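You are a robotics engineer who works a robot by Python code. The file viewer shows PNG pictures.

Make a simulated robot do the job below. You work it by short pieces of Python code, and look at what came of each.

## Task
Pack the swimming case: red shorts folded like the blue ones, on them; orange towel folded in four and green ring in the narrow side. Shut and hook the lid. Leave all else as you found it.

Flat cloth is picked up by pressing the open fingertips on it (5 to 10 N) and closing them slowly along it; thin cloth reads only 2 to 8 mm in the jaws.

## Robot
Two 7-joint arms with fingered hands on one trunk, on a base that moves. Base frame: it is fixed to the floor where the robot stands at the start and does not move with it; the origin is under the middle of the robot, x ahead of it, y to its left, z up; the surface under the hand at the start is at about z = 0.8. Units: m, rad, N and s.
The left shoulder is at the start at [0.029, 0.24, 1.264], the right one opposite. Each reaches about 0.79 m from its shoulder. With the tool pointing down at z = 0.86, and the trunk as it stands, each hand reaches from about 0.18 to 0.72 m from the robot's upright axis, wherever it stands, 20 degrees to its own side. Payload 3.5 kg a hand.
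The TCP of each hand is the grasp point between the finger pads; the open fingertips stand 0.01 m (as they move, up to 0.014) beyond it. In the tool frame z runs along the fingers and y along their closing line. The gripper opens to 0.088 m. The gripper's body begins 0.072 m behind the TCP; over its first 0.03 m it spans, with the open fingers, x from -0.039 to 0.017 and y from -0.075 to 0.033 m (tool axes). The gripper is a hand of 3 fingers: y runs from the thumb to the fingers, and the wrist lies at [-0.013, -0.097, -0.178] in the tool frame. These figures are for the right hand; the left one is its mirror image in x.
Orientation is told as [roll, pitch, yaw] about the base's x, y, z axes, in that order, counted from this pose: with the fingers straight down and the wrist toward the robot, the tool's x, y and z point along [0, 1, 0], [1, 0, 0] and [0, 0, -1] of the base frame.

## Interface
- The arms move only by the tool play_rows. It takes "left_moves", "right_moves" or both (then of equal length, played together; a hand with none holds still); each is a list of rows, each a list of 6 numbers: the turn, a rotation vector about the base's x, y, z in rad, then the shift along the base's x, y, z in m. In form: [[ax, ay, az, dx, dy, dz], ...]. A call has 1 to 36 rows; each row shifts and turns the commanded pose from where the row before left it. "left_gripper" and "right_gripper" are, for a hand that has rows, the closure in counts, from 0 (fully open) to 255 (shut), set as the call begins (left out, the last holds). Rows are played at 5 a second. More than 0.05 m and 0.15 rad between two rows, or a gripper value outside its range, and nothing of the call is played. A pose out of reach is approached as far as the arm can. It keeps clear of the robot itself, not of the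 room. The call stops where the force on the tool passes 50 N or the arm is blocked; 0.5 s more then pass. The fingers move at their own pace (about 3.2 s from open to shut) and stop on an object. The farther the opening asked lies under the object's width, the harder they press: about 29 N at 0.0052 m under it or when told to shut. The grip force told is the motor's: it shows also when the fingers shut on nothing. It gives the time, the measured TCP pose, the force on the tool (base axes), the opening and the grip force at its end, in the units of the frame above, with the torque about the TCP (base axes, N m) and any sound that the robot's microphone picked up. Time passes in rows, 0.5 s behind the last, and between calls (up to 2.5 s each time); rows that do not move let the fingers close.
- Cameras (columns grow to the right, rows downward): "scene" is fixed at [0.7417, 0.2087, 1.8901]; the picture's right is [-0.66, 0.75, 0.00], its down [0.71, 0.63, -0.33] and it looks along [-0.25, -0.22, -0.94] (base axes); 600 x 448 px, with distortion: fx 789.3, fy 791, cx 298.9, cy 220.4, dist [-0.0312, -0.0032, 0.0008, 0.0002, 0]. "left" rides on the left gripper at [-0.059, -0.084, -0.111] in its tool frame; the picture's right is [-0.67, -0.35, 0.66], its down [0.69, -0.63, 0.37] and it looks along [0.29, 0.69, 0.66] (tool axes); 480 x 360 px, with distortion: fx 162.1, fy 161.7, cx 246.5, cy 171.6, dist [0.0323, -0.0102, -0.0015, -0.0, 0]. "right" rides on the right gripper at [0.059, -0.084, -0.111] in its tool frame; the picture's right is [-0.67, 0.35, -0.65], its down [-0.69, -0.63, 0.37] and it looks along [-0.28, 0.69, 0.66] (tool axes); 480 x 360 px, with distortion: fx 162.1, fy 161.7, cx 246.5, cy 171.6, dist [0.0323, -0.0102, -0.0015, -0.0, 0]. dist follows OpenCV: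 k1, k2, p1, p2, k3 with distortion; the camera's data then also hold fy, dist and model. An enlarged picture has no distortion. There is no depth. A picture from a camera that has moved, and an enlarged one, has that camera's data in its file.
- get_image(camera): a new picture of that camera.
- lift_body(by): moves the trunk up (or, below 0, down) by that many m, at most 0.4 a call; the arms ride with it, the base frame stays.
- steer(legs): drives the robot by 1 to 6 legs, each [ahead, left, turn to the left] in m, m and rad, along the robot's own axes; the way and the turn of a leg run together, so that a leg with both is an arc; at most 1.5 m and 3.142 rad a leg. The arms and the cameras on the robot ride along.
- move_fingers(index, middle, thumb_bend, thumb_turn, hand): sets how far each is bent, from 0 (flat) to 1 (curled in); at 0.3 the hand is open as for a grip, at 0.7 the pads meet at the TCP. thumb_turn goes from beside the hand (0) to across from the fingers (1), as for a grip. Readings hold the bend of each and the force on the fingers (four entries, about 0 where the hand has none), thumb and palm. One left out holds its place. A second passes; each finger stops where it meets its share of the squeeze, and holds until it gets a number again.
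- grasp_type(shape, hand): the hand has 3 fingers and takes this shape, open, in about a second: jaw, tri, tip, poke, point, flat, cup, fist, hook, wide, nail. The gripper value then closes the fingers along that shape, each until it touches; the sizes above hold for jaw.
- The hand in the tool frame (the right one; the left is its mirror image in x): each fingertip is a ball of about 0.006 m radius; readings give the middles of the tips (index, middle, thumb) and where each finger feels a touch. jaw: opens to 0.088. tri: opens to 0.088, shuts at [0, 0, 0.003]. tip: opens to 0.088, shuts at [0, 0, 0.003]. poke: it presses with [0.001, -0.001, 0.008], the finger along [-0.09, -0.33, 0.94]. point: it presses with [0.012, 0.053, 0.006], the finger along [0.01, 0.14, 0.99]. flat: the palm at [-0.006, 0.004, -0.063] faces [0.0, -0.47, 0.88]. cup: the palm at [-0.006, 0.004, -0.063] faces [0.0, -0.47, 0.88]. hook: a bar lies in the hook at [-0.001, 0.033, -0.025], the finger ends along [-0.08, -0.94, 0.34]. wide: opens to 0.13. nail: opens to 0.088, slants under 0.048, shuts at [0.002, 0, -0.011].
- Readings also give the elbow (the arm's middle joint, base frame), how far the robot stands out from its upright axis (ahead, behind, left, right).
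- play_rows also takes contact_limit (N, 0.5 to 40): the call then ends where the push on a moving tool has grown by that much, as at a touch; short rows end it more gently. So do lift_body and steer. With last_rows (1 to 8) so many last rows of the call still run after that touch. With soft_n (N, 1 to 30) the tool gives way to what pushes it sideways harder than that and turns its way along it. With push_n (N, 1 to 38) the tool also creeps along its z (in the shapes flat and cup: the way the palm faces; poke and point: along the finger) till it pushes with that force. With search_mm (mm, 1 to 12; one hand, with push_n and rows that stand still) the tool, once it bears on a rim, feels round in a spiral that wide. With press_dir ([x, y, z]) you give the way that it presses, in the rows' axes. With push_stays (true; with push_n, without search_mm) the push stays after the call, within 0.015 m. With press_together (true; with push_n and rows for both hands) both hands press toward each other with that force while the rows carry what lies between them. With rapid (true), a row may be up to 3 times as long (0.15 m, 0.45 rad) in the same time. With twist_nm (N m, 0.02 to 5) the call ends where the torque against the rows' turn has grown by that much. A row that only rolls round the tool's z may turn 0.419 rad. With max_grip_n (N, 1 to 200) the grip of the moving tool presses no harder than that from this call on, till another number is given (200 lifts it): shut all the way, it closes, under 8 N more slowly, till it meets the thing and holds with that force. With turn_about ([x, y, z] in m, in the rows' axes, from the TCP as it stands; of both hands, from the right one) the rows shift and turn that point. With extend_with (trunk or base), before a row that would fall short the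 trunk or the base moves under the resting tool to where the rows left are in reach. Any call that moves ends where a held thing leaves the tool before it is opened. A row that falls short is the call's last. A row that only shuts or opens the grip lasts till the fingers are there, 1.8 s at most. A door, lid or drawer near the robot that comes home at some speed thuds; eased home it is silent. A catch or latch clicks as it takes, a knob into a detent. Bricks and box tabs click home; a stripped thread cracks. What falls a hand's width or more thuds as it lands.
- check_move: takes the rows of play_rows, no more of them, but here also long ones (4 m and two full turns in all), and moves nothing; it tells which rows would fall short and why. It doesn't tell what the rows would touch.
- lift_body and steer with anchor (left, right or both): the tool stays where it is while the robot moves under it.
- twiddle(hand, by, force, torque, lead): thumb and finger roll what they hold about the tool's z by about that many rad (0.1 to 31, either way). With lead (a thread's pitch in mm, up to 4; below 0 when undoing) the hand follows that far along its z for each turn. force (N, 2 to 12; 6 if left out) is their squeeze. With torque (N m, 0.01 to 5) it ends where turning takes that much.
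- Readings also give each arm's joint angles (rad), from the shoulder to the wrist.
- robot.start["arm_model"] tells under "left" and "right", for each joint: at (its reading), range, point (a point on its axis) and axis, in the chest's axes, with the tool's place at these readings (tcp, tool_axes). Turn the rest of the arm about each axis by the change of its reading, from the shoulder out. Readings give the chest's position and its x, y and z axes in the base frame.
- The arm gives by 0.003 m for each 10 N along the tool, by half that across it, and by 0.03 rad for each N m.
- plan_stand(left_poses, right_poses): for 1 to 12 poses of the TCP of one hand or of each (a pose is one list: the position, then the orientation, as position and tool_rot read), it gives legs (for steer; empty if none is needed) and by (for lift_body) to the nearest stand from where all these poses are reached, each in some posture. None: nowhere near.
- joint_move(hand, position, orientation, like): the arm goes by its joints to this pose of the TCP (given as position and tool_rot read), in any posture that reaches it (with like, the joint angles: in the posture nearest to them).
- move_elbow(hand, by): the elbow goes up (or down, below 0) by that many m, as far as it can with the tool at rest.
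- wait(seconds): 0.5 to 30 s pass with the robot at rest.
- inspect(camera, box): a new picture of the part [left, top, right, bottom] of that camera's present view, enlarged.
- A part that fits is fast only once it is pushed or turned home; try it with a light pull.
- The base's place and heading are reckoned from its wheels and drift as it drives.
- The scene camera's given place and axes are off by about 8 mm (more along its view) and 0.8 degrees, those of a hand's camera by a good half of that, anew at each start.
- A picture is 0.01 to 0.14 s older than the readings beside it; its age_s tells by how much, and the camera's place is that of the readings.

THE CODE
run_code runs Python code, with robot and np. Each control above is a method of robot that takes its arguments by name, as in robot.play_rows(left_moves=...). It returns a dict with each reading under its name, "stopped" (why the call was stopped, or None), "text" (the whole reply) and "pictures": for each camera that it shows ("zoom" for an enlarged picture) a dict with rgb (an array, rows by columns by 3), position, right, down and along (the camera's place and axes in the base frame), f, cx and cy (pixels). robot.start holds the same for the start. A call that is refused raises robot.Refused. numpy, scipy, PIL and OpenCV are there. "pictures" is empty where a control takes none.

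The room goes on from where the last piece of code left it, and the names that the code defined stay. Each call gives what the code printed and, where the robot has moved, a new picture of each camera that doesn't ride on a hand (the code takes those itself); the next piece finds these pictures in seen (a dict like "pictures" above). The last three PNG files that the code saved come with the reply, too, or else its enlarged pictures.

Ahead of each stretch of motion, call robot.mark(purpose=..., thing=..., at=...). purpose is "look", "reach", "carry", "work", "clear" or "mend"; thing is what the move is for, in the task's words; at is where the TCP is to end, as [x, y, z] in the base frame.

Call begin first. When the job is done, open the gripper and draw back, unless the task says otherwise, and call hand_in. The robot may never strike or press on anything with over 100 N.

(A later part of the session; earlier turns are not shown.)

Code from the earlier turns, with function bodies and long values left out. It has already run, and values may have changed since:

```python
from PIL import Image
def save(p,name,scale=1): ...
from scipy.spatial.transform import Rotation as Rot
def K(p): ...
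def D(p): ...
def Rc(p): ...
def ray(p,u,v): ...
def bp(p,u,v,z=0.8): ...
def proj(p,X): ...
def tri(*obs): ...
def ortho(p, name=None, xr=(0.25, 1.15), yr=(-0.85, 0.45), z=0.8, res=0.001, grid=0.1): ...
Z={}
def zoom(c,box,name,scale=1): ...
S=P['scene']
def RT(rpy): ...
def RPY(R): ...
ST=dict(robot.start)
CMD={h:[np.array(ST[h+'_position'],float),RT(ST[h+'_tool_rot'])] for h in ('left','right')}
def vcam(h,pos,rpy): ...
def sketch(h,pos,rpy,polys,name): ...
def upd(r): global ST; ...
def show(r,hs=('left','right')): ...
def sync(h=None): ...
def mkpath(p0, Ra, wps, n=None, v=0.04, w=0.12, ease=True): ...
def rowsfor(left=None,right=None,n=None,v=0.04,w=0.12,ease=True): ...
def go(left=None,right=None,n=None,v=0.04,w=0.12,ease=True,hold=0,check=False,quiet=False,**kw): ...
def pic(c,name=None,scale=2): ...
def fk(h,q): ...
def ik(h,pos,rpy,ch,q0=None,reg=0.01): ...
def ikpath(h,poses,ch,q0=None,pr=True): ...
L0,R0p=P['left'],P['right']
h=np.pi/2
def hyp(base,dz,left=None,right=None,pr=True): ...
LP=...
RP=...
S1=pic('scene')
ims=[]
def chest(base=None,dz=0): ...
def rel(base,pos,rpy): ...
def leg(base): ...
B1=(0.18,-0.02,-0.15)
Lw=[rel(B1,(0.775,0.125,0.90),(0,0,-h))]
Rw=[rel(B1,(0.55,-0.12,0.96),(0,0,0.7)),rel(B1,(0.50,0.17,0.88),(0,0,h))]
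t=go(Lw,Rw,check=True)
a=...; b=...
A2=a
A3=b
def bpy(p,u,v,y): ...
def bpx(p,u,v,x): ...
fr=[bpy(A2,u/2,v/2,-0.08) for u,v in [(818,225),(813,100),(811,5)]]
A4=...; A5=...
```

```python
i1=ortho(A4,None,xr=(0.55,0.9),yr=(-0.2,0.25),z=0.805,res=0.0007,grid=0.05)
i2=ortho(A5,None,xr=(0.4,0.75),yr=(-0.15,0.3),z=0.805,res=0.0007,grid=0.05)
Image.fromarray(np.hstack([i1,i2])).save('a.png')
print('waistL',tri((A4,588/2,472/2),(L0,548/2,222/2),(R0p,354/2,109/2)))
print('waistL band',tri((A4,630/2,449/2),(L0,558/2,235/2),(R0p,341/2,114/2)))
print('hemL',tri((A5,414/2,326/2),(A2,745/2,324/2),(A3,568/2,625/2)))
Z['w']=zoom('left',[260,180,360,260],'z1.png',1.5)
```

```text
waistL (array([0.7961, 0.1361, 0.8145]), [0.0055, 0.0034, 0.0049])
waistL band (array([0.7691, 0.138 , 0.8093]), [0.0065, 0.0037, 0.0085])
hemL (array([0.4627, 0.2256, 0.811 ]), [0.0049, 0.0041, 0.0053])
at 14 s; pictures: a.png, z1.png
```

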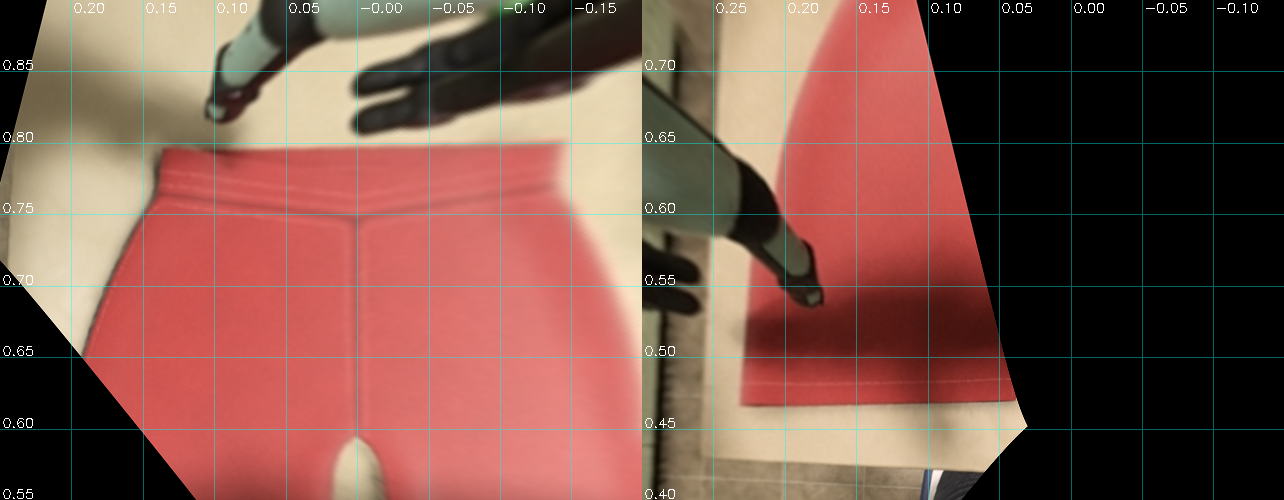

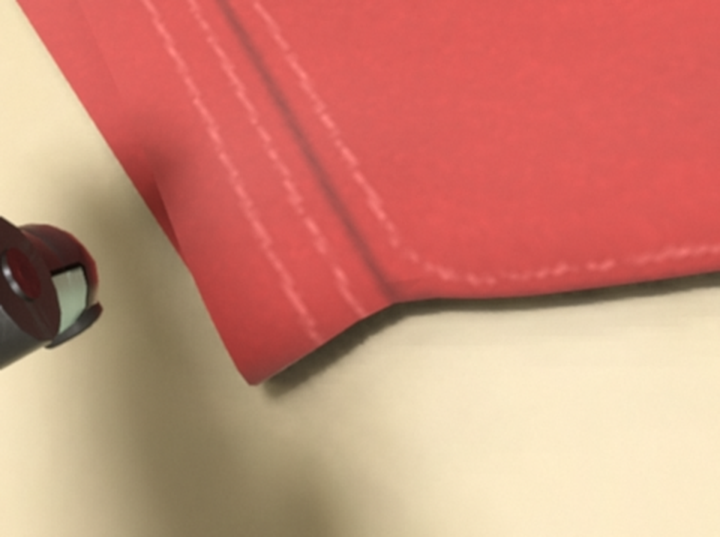

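```python
Lw=[((0.768,0.106,0.824),(0,0,-h))];Rw=[((0.492,0.193,0.824),(0,0,h))]
t=go(Lw,Rw,check=True)
if 'every row' in t:
    robot.mark(purpose='reach',thing='red shorts',at=[0.768,0.106,0.812])
    r=go(Lw,Rw,v=0.025)
    Z0=[[0.]*6]
    r=upd(robot.play_rows(left_moves=Z0*6,right_moves=Z0*6,push_n=7)); sync(); print(r['text'])
    a=pic('left','a.png');b=pic('right','b.png')
```

```text
every row is in reach
left fingertips at the last pose, as now bent (base frame): [[0.762, 0.079, 0.822], [0.776, 0.08, 0.822], [0.767, 0.133, 0.823]]
right fingertips at the last pose, as now bent (base frame): [[0.486, 0.22, 0.821], [0.5, 0.22, 0.822], [0.491, 0.165, 0.823]]
t 15.9 stopped None
left pos [0.7666, 0.1064, 0.8246] rot [0.002, -0.003, -1.571] F [1.8, 1.2, 1.6] w 0.0414 g 0.0 ff [0.0, 0.1, 0.0, 0.0, 0.1, 0.0]
right pos [0.4906, 0.1936, 0.8246] rot [0.0, 0.0, 1.573] F [0.9, -0.4, -0.1] w 0.0418 g 0.2 ff [0.0, 0.1, 0.1, 0.1, 0.1, 0.0]
left joints allow a turn about the tool's z of [1.047, -0.349]
right joints allow a turn about the tool's z of [1.047, -0.698]
t: 17.4
left_position: [0.7665, 0.1063, 0.8172]
left_tool_rot: [0.0, -0.003, -1.571]
left_contact_force: [1.0, 0.5, 0.9]
left_mean force: [1.6, 1.37, 1.45]
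left_moment: [-0.03, -0.01, 0.03]
left_width: 0.0414
left_grasp_force: 0.0
left_shape: jaw
left_bend: [0.51, 0.52, 0.5, 1.0]
left_finger forces: [0.1, 0.1, 0.0, 0.0, 0.1, 0.0]
left_fingertips: [[-0.0043, 0.0273, 0.0025], [0.0086, 0.0264, 0.0034], [-0.0003, -0.0264, 0.0014]]
left_joint angles: [0.778, 0.426, -0.03, 1.211, 1.716, -1.995, -0.546]
left_elbow: [0.499, 0.264, 0.948]
right_position: [0.4911, 0.1936, 0.8112]
right_tool_rot: [0.0, 0.0, 1.573]
right_contact_force: [1.2, -1.1, 1.9]
right_mean force: [1.25, -0.27, 0.52]
right_moment: [-0.21, 0.28, 0.27]
right_width: 0.0419
right_grasp_force: 0.0
right_shape: jaw
right_bend: [0.51, 0.52, 0.5, 1.0]
right_finger forces: [0.0, 0.0, 0.1, 0.1, 0.0, 0.0]
right_fingertips: [[0.0051, 0.0278, 0.0041], [-0.009, 0.0264, 0.0023], [0.0008, -0.0276, 0.0015]]
right_joint angles: [1.319, -0.091, -1.401, 1.382, 1.367, -1.005, 0.276]
right_elbow: [0.477, -0.189, 1.023]
left joints allow a turn about the tool's z of: [1.047, -0.349]
right joints allow a turn about the tool's z of: [1.047, -0.698]
trunk travel left (down, up): [-0.228, 0.227]
robot x, y, heading: [0.1819, -0.0284, -0.149]
stands out: [0.61, 0.25, 0.4, 0.31]
chest position: [0.1976, -0.0235, 1.151]
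chest axes: [[0.9788, -0.1496, -0.1396], [0.1509, 0.9885, -0.0014], [0.1382, -0.0197, 0.9902]]
at 17 s; pictures: scene, a.png, b.png
```

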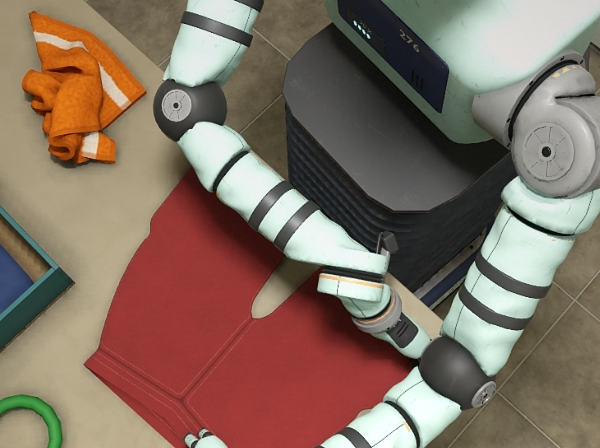

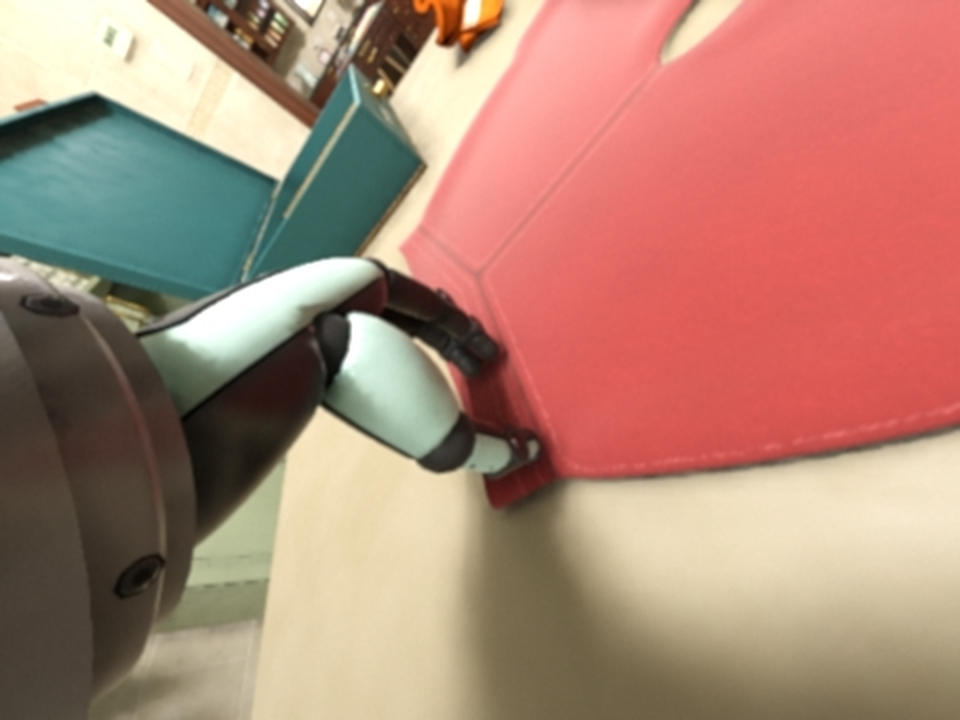

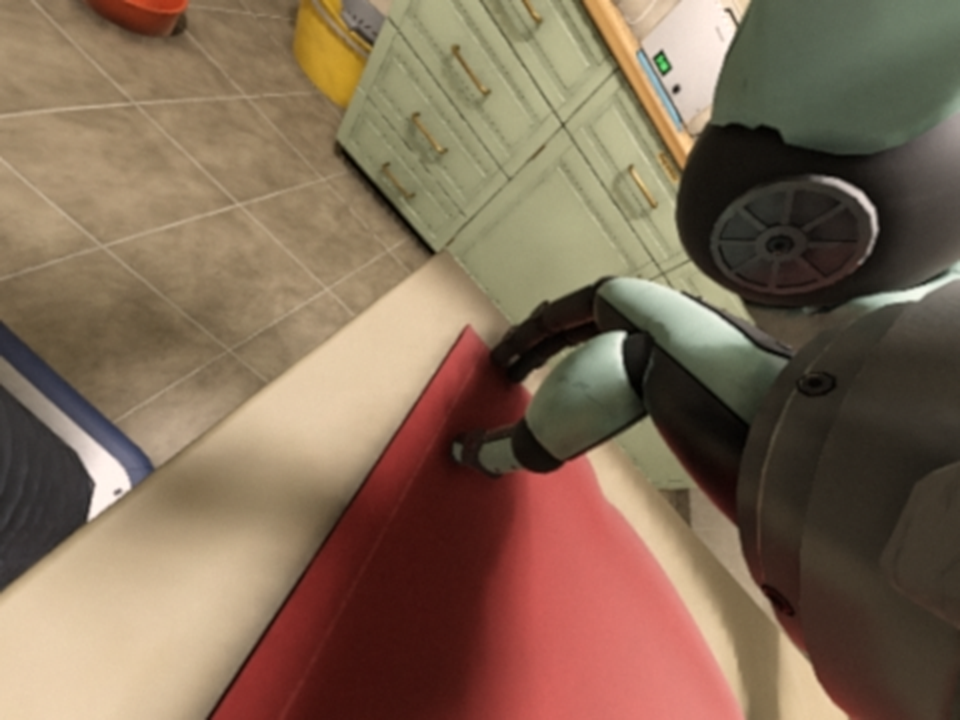

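```python
r=upd(robot.play_rows(left_moves=Z0*9,right_moves=Z0*9,push_n=7)); sync(); show(r); print(r['left_elbow'],r['left_fingertips'],r['right_fingertips'])
zoom('left',[200,140,320,270],'a.png',1.5);zoom('right',[190,140,310,260],'b.png',1.5);
```

```text
t 19.4 stopped None
left pos [0.7664, 0.1063, 0.8125] rot [0.003, -0.002, -1.571] F [1.6, 1.1, 7.7] w 0.041 g 0.1 ff [0.1, 0.0, 0.0, 0.0, 0.0, 0.0]
right pos [0.4907, 0.1937, 0.8106] rot [0.0, -0.002, 1.573] F [0.9, -1.4, 5.8] w 0.0419 g 0.0 ff [0.0, 0.0, 0.0, 0.0, 0.0, 0.1]
left_mean force [1.16, 1.74, 4.52]
right_mean force [1.33, -1.27, 6.11]
left joints allow a turn about the tool's z of [0.873, -0.349]
right joints allow a turn about the tool's z of [1.047, -0.698]
[0.499, 0.263, 0.947] [[-0.0043, 0.0273, 0.0025], [0.0086, 0.0264, 0.0034], [0.0001, -0.0275, 0.0033]] [[0.0046, 0.0267, 0.003], [-0.009, 0.0264, 0.0023], [0.0008, -0.0276, 0.0015]]
at 20 s; pictures: scene, a.png, b.png
```

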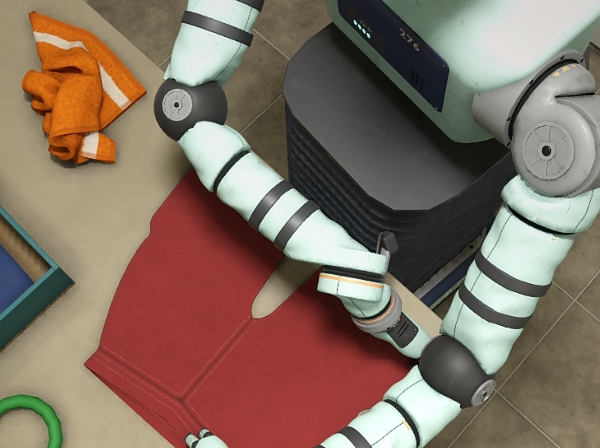

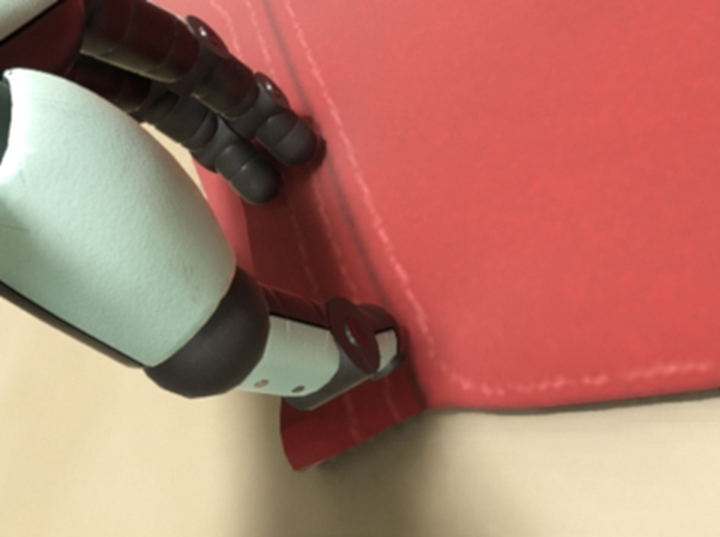

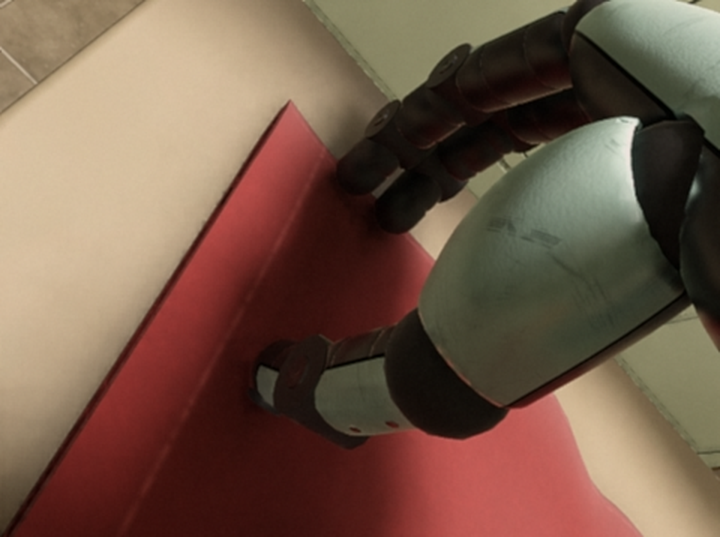

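```python
robot.mark(purpose='work',thing='red shorts',at=[0.767,0.106,0.812])
r=upd(robot.play_rows(left_moves=Z0*10,right_moves=Z0*10,push_n=7,left_gripper=255,right_gripper=255)); sync(); show(r); print(r['left_fingertips'],r['right_fingertips'])
zoom('left',[200,140,320,270],'a.png',1.5);zoom('right',[190,140,310,260],'b.png',1.5);
```

```text
t 23.6 stopped None
left pos [0.7664, 0.106, 0.813] rot [0.002, -0.002, -1.571] F [0.2, 2.2, 7.4] w 0.0 g 29.5 ff [0.1, 0.0, 0.1, 0.0, 0.0, 0.0]
right pos [0.4902, 0.1934, 0.8114] rot [-0.002, 0.0, 1.573] F [1.9, -1.5, 6.8] w 0.0 g 29.2 ff [0.1, 0.0, 0.0, 0.0, 0.0, 0.0]
left_mean force [0.7, 2.2, 6.64]
right_mean force [1.44, -1.74, 6.92]
left joints allow a turn about the tool's z of [0.873, -0.349]
right joints allow a turn about the tool's z of [1.047, -0.698]
[[-0.0055, 0.0023, 0.0031], [0.0099, 0.0019, 0.0034], [-0.0013, -0.012, 0.0024]] [[0.0049, 0.0008, 0.0024], [-0.0106, 0.0022, 0.004], [-0.0021, -0.0116, 0.0026]]
at 24 s; pictures: scene, a.png, b.png
```

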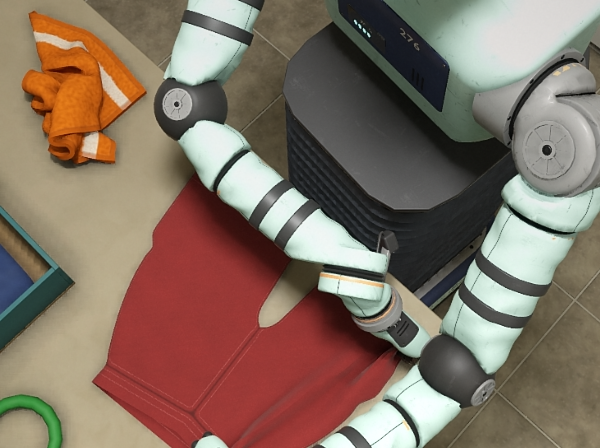

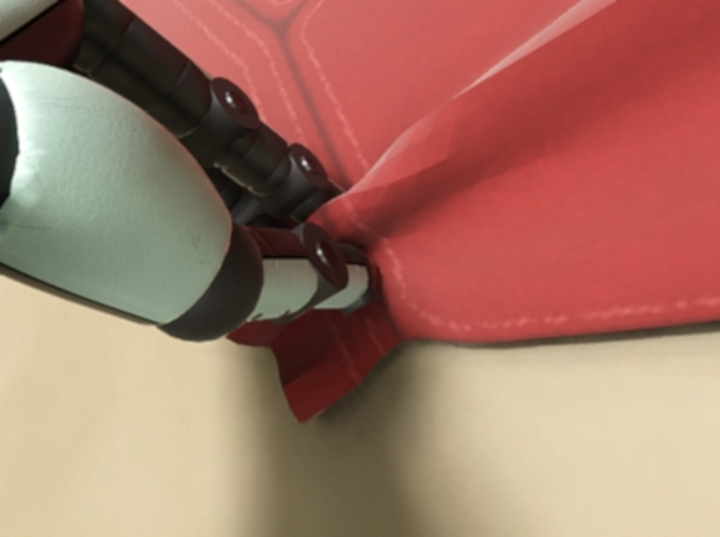

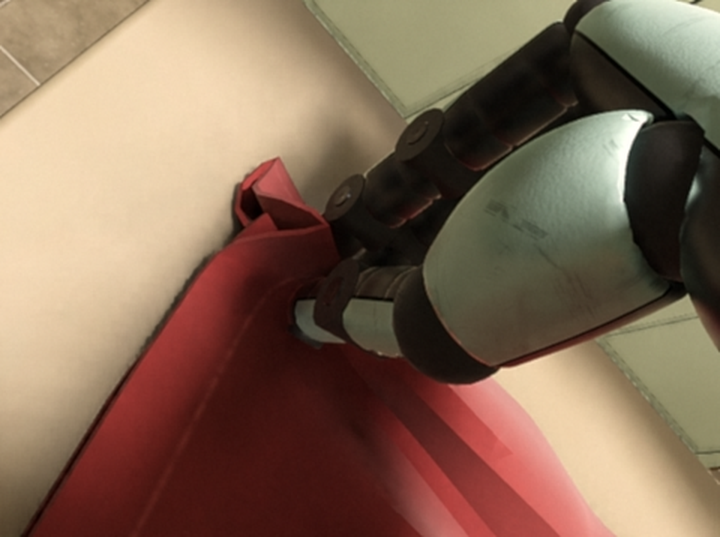

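```python
S2=pic('scene');A6=pic('left');A7=pic('right')
i1=ortho(S2,None,xr=(0.4,0.9),yr=(-0.3,0.3),z=0.805,res=0.001,grid=0.05)
i2=ortho(A6,None,xr=(0.4,0.9),yr=(-0.3,0.3),z=0.805,res=0.001,grid=0.05)
Image.fromarray(np.hstack([i1,i2])).save('a.png')
def arc(p0,p1,H,a0,a1,n,rot):
    p0=np.array(p0,float);p1=np.array(p1,float);W=[]
    for a in np.linspace(a0,a1,n+1)[1:]:
        s=(1-np.cos(a*np.pi))/2
        W.append((p0+(p1-p0)*s+np.array([0,0,H*np.sin(a*np.pi)]),rot(a)))
    return W
def Rx(a): return Rot.from_euler('x',a).as_matrix()
def Ry(a): return Rot.from_euler('y',a).as_matrix()
def Rz(a): return Rot.from_euler('z',a).as_matrix()
for thL,thR in [(0.3,0.4),(0.5,0.5),(0.7,0.6)]:
    Lw=arc(CMD['left'][0],(0.77,-0.06,0.828),0.058,0,1,8,lambda a:Rx(thL*a)@RT((0,0,-h)))
    Rw=arc(CMD['right'][0],(0.497,-0.143,0.828),0.12,0,1,8,lambda a:Rx(thR*a)@RT((0,0,h)))
    go(Lw,Rw,check=True,v=0.025)
```

```text
every row is in reach
left fingertips at the last pose, as now bent (base frame): [[0.766, -0.061, 0.822], [0.781, -0.061, 0.822], [0.77, -0.048, 0.827]]
right fingertips at the last pose, as now bent (base frame): [[0.492, -0.141, 0.822], [0.507, -0.14, 0.822], [0.499, -0.152, 0.818]]
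every row is in reach
left fingertips at the last pose, as now bent (base frame): [[0.766, -0.06, 0.822], [0.781, -0.06, 0.822], [0.77, -0.048, 0.829]]
right fingertips at the last pose, as now bent (base frame): [[0.492, -0.141, 0.823], [0.507, -0.14, 0.822], [0.499, -0.152, 0.817]]
every row is in reach
left fingertips at the last pose, as now bent (base frame): [[0.766, -0.06, 0.822], [0.781, -0.06, 0.822], [0.77, -0.049, 0.831]]
right fingertips at the last pose, as now bent (base frame): [[0.492, -0.141, 0.823], [0.507, -0.14, 0.823], [0.499, -0.151, 0.816]]
at 24 s; pictures: scene, a.png
```

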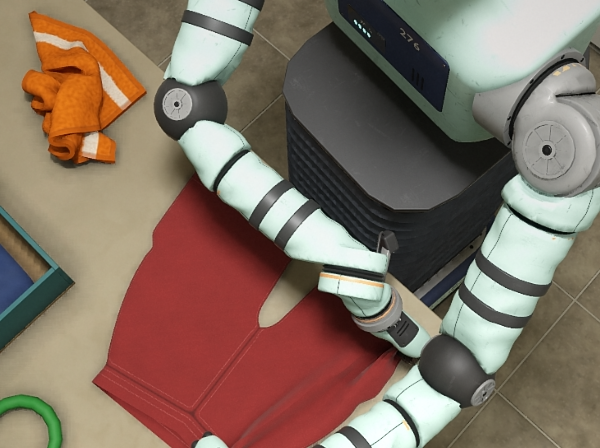

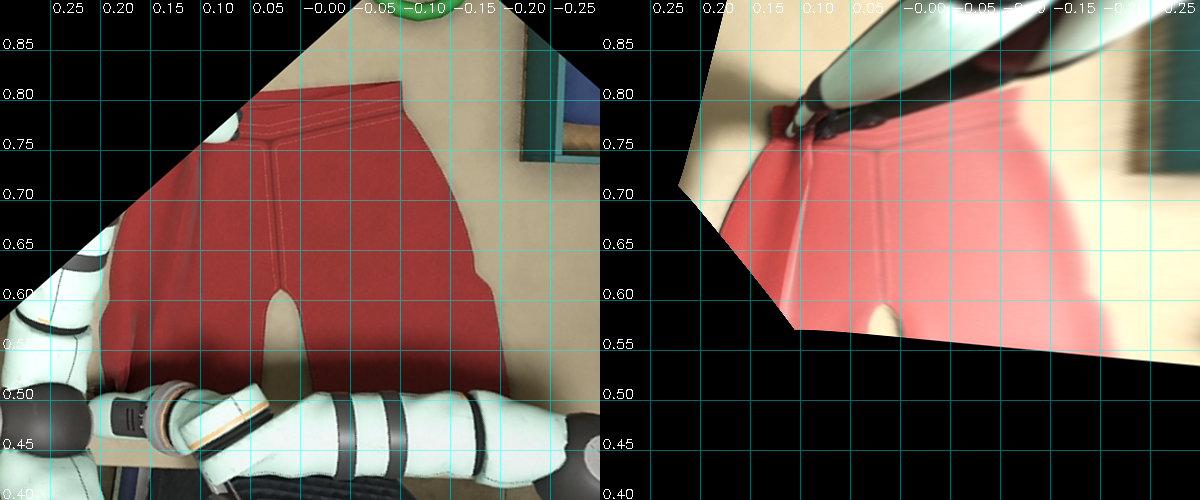

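```python
pL0,pR0=CMD['left'][0].copy(),CMD['right'][0].copy()
pL1,pR1=(0.775,-0.052,0.828),(0.507,-0.153,0.828)
rL=lambda a:Rx(0.7*a)@RT((0,0,-h)); rR=lambda a:Rx(0.55*a)@RT((0,0,h))
robot.mark(purpose='work',thing='red shorts',at=list(pL1))
r=go(arc(pL0,pL1,0.06,0,0.5,5,rL),arc(pR0,pR1,0.13,0,0.5,5,rR),v=0.02)
a=pic('left','a.png');b=pic('right','b.png')
```

```text
t 27.4 stopped None
left pos [0.7709, 0.0266, 0.8783] rot [0.003, 0.353, -1.571] F [0.2, 2.6, -0.1] w 0.0 g 29.3 ff [0.1, 0.0, 0.0, 0.0, 0.0, 0.0]
right pos [0.4992, 0.0198, 0.9468] rot [0.003, -0.272, 1.566] F [-0.5, -0.1, -0.8] w 0.0 g 29.0 ff [0.0, 0.0, 0.1, 0.0, 0.0, 0.0]
left joints allow a turn about the tool's z of [0.698, -2.094]
right joints allow a turn about the tool's z of [1.571, -4.363]
at 27 s; pictures: scene, a.png, b.png
```

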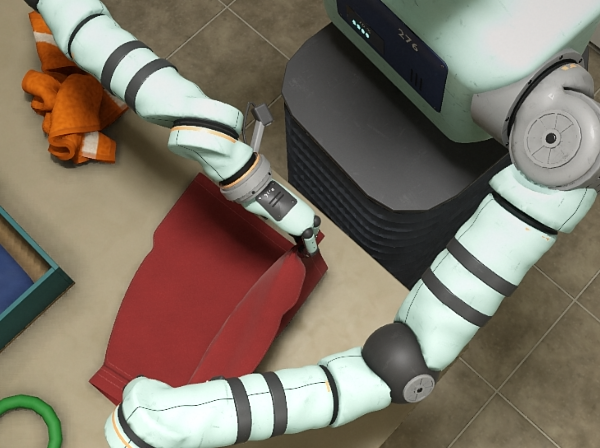

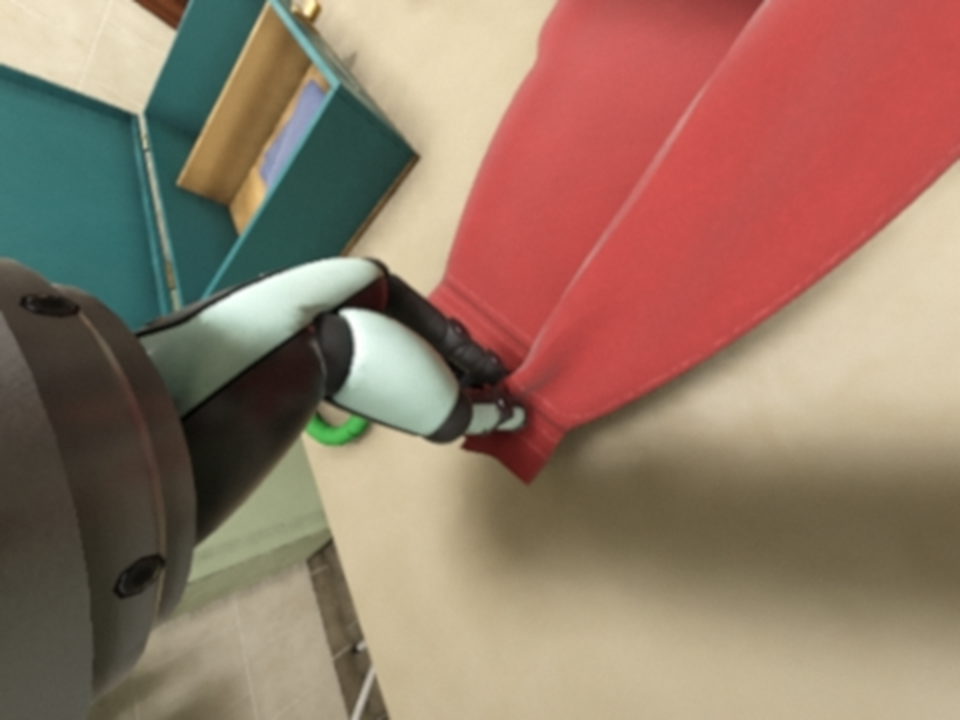

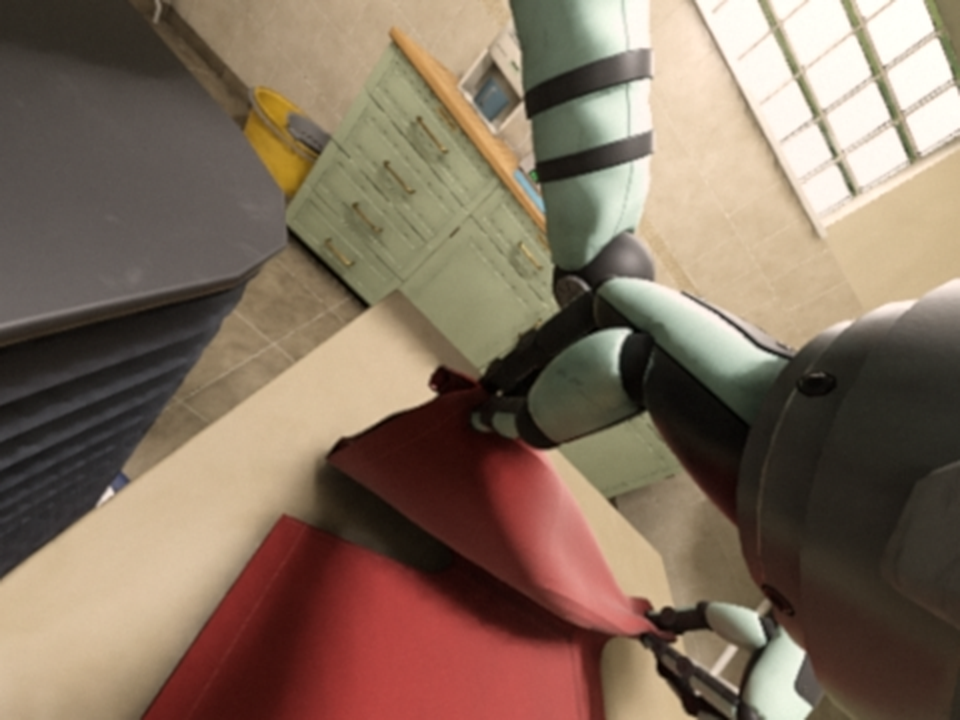

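```python
rL2=lambda a:Rx(0.35+(a-0.5)*2*0.65)@RT((0,0,-h)); rR2=lambda a:Rx(0.275+(a-0.5)*2*0.3)@RT((0,0,h))
pL1=(0.775,-0.056,0.835);pR1=(0.507,-0.155,0.835)
Lw=arc(pL0,pL1,0.06,0.5,1,5,rL2);Rw=arc(pR0,pR1,0.13,0.5,1,5,rR2)
t=go(Lw,Rw,v=0.02,check=True)
if 'every row' in t:
    r=go(Lw,Rw,v=0.02); print(r['left_elbow'],r['right_elbow'])
    a=pic('left','a.png');b=pic('right','b.png');S3=pic('scene')
    ortho(S3,'c.png',xr=(0.4,0.9),yr=(-0.3,0.3),z=0.81,res=0.0007,grid=0.05)
```

```text
left hand would fall short: row 10, 11, 12, 13 (row 10: the arm is stretched; short by 0.006 m and 0.035 rad; the last pose is in reach with the trunk moved by -0.15 m; with extend_with the robot looks for a place from which the rows are in reach)
left fingertips at the last pose, as now bent (base frame): [[0.771, -0.054, 0.83], [0.786, -0.054, 0.829], [0.775, -0.047, 0.841]]
right fingertips at the last pose, as now bent (base frame): [[0.502, -0.153, 0.83], [0.517, -0.152, 0.829], [0.508, -0.162, 0.825]]
at 27 s; pictures: scene
```

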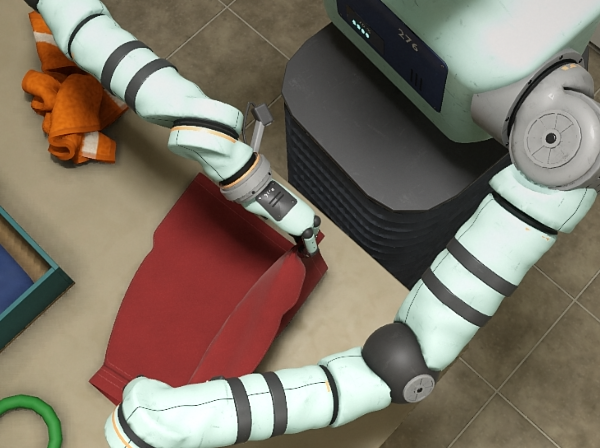

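```python
rL2=lambda a:Rx(0.35+(a-0.5)*2*0.4)@RT((0,0,-h))
Lw=arc(pL0,pL1,0.06,0.5,1,5,rL2);Rw=arc(pR0,pR1,0.13,0.5,1,5,rR2)
t=go(Lw,Rw,v=0.02,check=True)
if 'every row' in t:
    r=go(Lw,Rw,v=0.02); print(r['left_elbow'],r['right_elbow'])
    a=pic('left','a.png');b=pic('right','b.png');S3=pic('scene')
    ortho(S3,'c.png',xr=(0.4,0.9),yr=(-0.3,0.3),z=0.81,res=0.0007,grid=0.05)
```

```text
left hand would fall short: row 13 (row 13: the arm is stretched; short by 0.006 m and 0.017 rad; the last pose is in reach with the trunk moved by -0.1 m; with extend_with the robot looks for a place from which the rows are in reach)
left fingertips at the last pose, as now bent (base frame): [[0.77, -0.055, 0.83], [0.785, -0.055, 0.829], [0.774, -0.045, 0.839]]
right fingertips at the last pose, as now bent (base frame): [[0.502, -0.153, 0.83], [0.517, -0.152, 0.829], [0.508, -0.162, 0.825]]
at 27 s; pictures: scene
```

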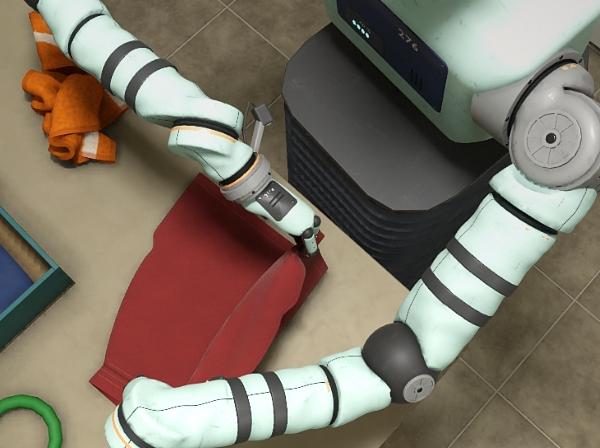

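```python
for tl,pt in [(0.55,0.2),(0.45,0.2),(0.35,0.15)]:
    rL2=lambda a:Ry(-pt*(a-0.5)*2)@Rx(0.35+(a-0.5)*2*tl)@RT((0,0,-h))
    Lw=arc(pL0,pL1,0.06,0.5,1,5,rL2);Rw=arc(pR0,pR1,0.13,0.5,1,5,rR2)
    t=go(Lw,Rw,v=0.02,check=True)
    if 'every row' in t:
        r=go(Lw,Rw,v=0.02); print(r['left_elbow'],r['right_elbow'])
        a=pic('left','a.png');b=pic('right','b.png');S3=pic('scene')
        ortho(S3,'c.png',xr=(0.4,0.9),yr=(-0.3,0.3),z=0.81,res=0.0007,grid=0.05)
        break
```

```text
every row is in reach
left fingertips at the last pose, as now bent (base frame): [[0.771, -0.054, 0.829], [0.786, -0.055, 0.831], [0.773, -0.046, 0.84]]
right fingertips at the last pose, as now bent (base frame): [[0.502, -0.153, 0.83], [0.517, -0.152, 0.829], [0.508, -0.162, 0.825]]
t 31.3 stopped None
left pos [0.7754, -0.0555, 0.8324] rot [0.319, 0.878, -1.323] F [0.6, 1.4, 1.1] w 0.0 g 29.3 ff [0.0, 0.1, 0.1, 0.0, 0.0, 0.1]
right pos [0.5075, -0.1547, 0.8324] rot [0.005, -0.573, 1.566] F [1.1, 0.8, 1.2] w 0.0 g 28.9 ff [0.1, 0.0, 0.0, 0.1, 0.0, 0.1]
left joints allow a turn about the tool's z of [0.0, -1.571]
right joints allow a turn about the tool's z of [0.698, -3.491]
[0.539, 0.061, 1.059] [0.3, -0.51, 0.992]
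at 31 s; pictures: scene, a.png, b.png, c.png
```

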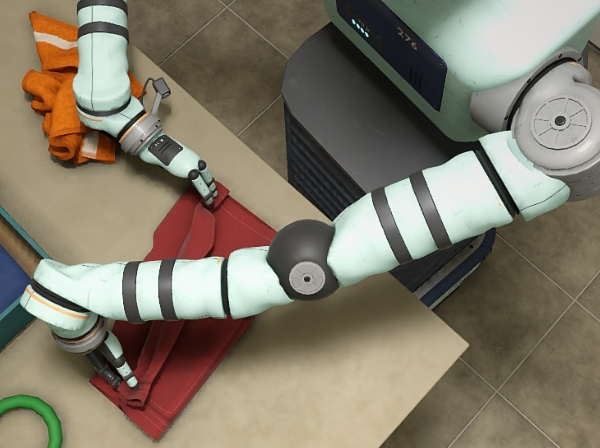

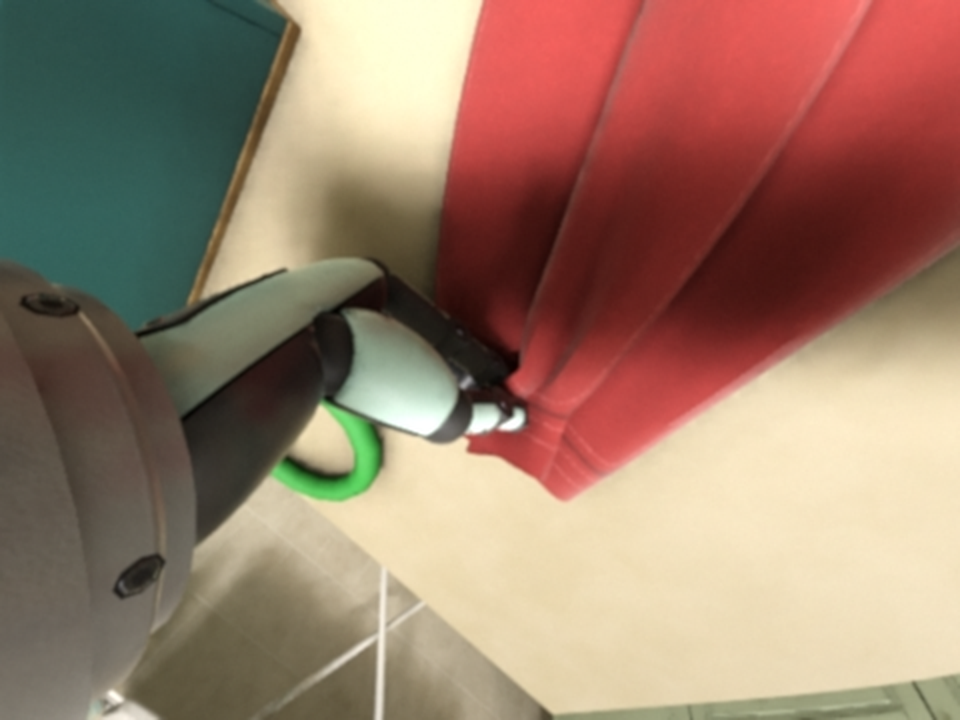

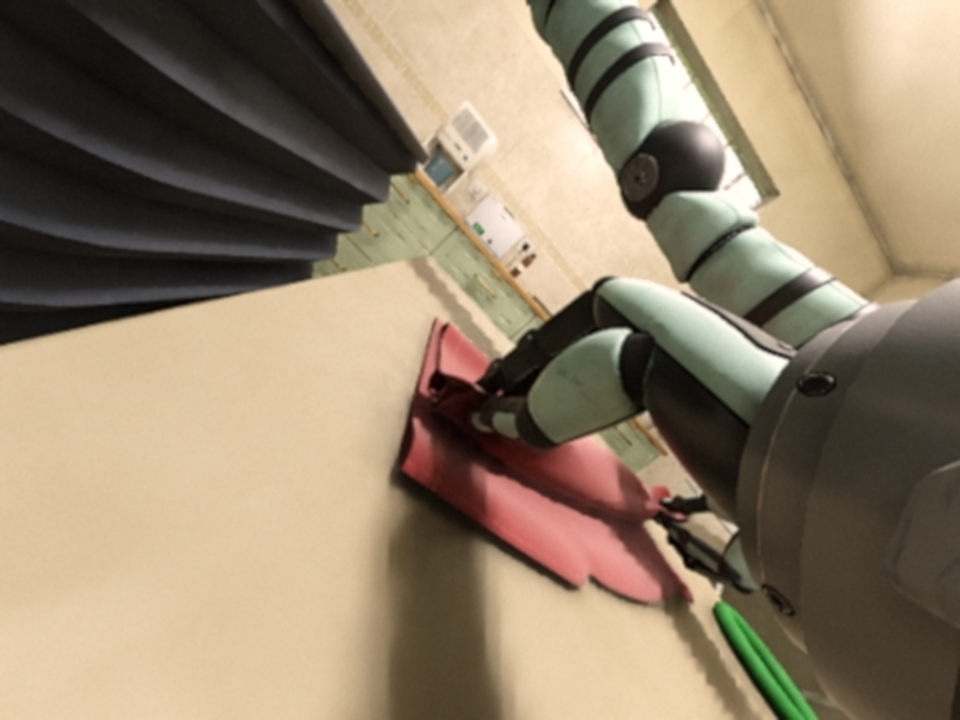

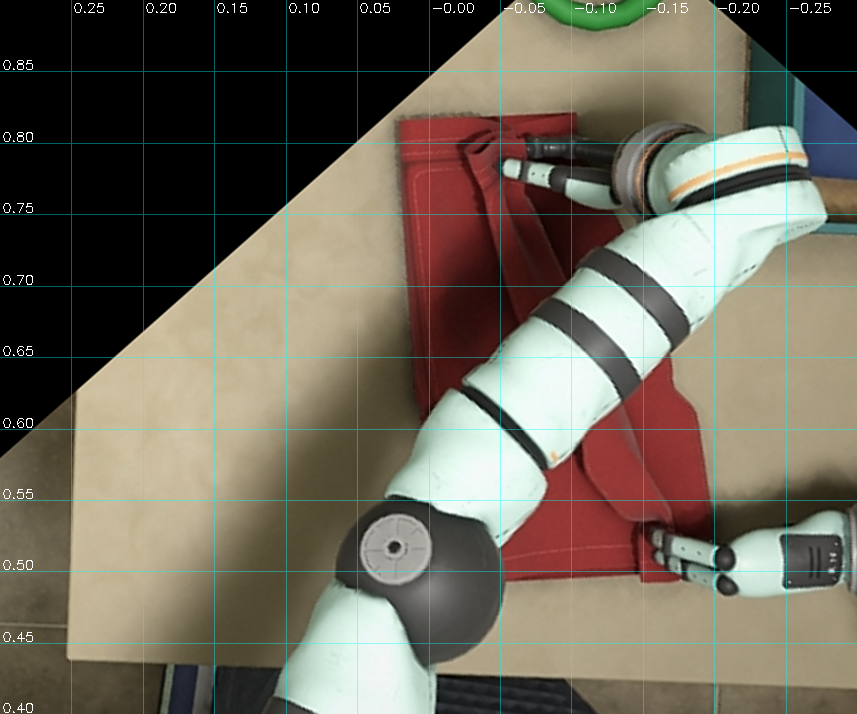

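```python
robot.mark(purpose='clear',thing='red shorts',at=[0.775,-0.11,0.88])
r=upd(robot.play_rows(left_moves=Z0*4,right_moves=Z0*4,left_gripper=175,right_gripper=175))
Lw=[((0.775,-0.085,0.845),Ry(-0.2)@Rx(0.7)@RT((0,0,-h))),((0.765,-0.11,0.885),Ry(-0.2)@Rx(0.35)@RT((0,0,-h)))]
Rw=[((0.507,-0.19,0.845),Rx(0.5)@RT((0,0,h))),((0.507,-0.22,0.885),Rx(0.25)@RT((0,0,h)))]
t=go(Lw,Rw,v=0.02,check=True)
if 'every row' in t:
    r=go(Lw,Rw,v=0.02)
a=pic('left','a.png');b=pic('right','b.png');S3=pic('scene')
ortho(S3,'c.png',xr=(0.4,0.9),yr=(-0.3,0.3),z=0.81,res=0.0007,grid=0.05);
```

```text
every row is in reach
left fingertips at the last pose, as now bent (base frame): [[0.763, -0.128, 0.872], [0.776, -0.128, 0.875], [0.765, -0.089, 0.888]]
right fingertips at the last pose, as now bent (base frame): [[0.502, -0.201, 0.884], [0.516, -0.2, 0.884], [0.507, -0.239, 0.874]]
t 35.2 stopped None
left pos [0.7653, -0.1094, 0.883] rot [0.213, 0.353, -1.499] F [3.2, 2.0, 1.3] w 0.0291 g 0.0 ff [0.0, 0.0, 0.2, 0.1, 0.1, 0.1]
right pos [0.5076, -0.22, 0.8821] rot [0.0, -0.251, 1.567] F [0.1, -0.6, -0.2] w 0.0282 g 0.2 ff [0.0, 0.0, 0.1, 0.1, 0.0, 0.1]
left joints allow a turn about the tool's z of [0.524, -1.92]
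right joints allow a turn about the tool's z of [0.524, -3.84]
at 35 s; pictures: scene, a.png, b.png, c.png
```

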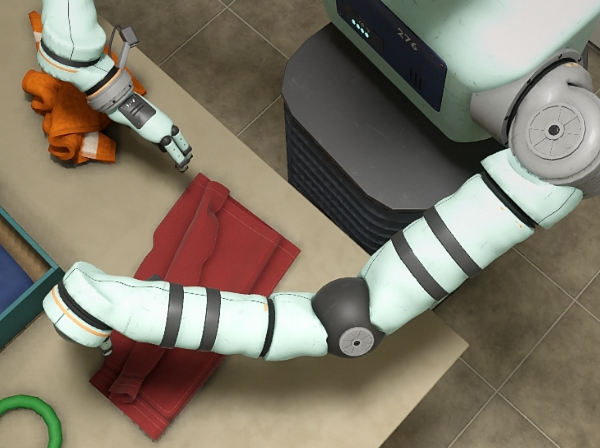

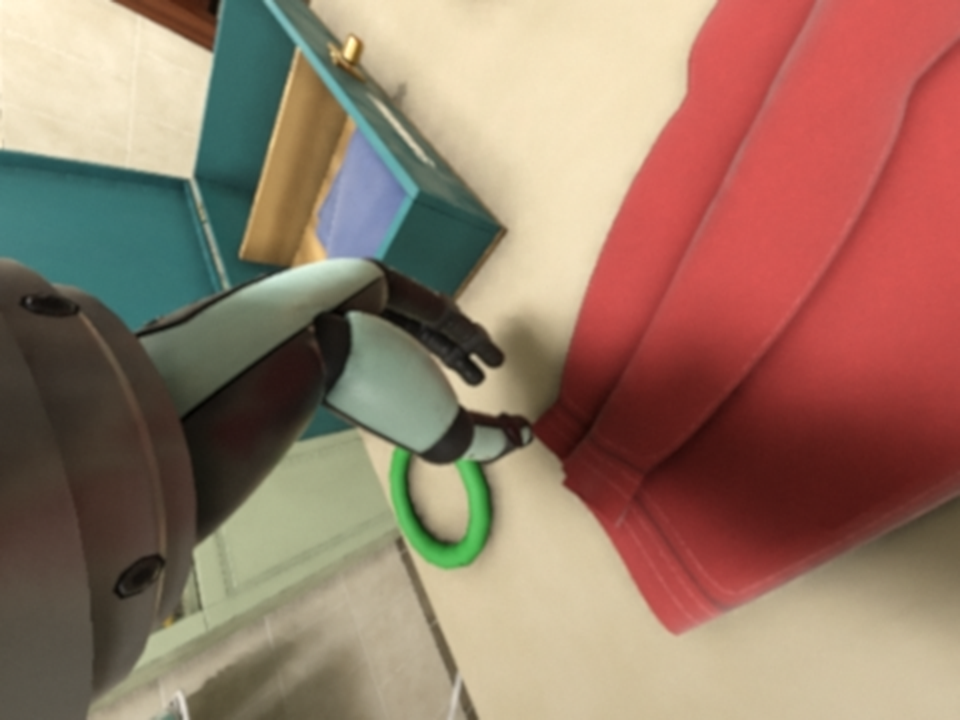

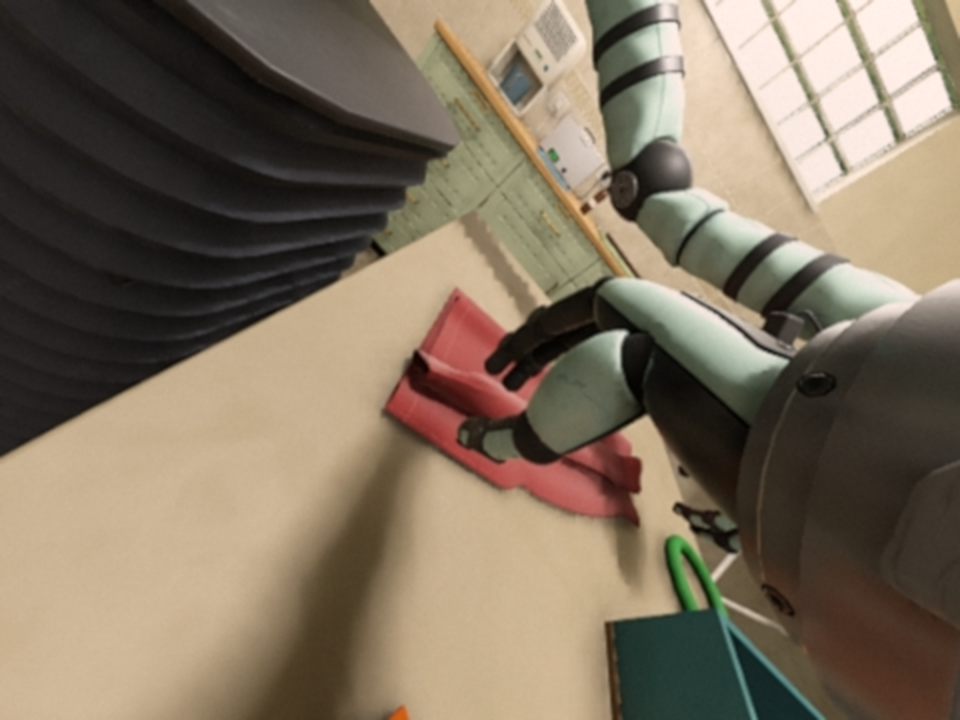

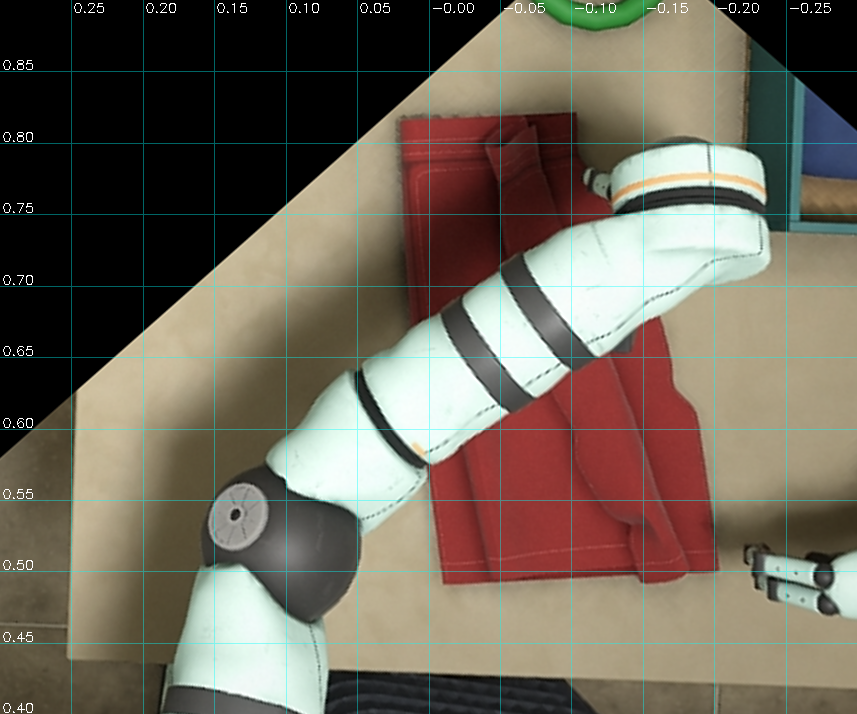

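```python
A8,A9=a,b
Z1=zoom('scene',[140,160,310,300],'a.png',1.6)
Z2=zoom('scene',[80,320,230,448],'b.png',1.6)
Z3=zoom('right',[180,135,330,270],'c.png',1.8)
```

```text
at 35 s; pictures: a.png, b.png, c.png
```

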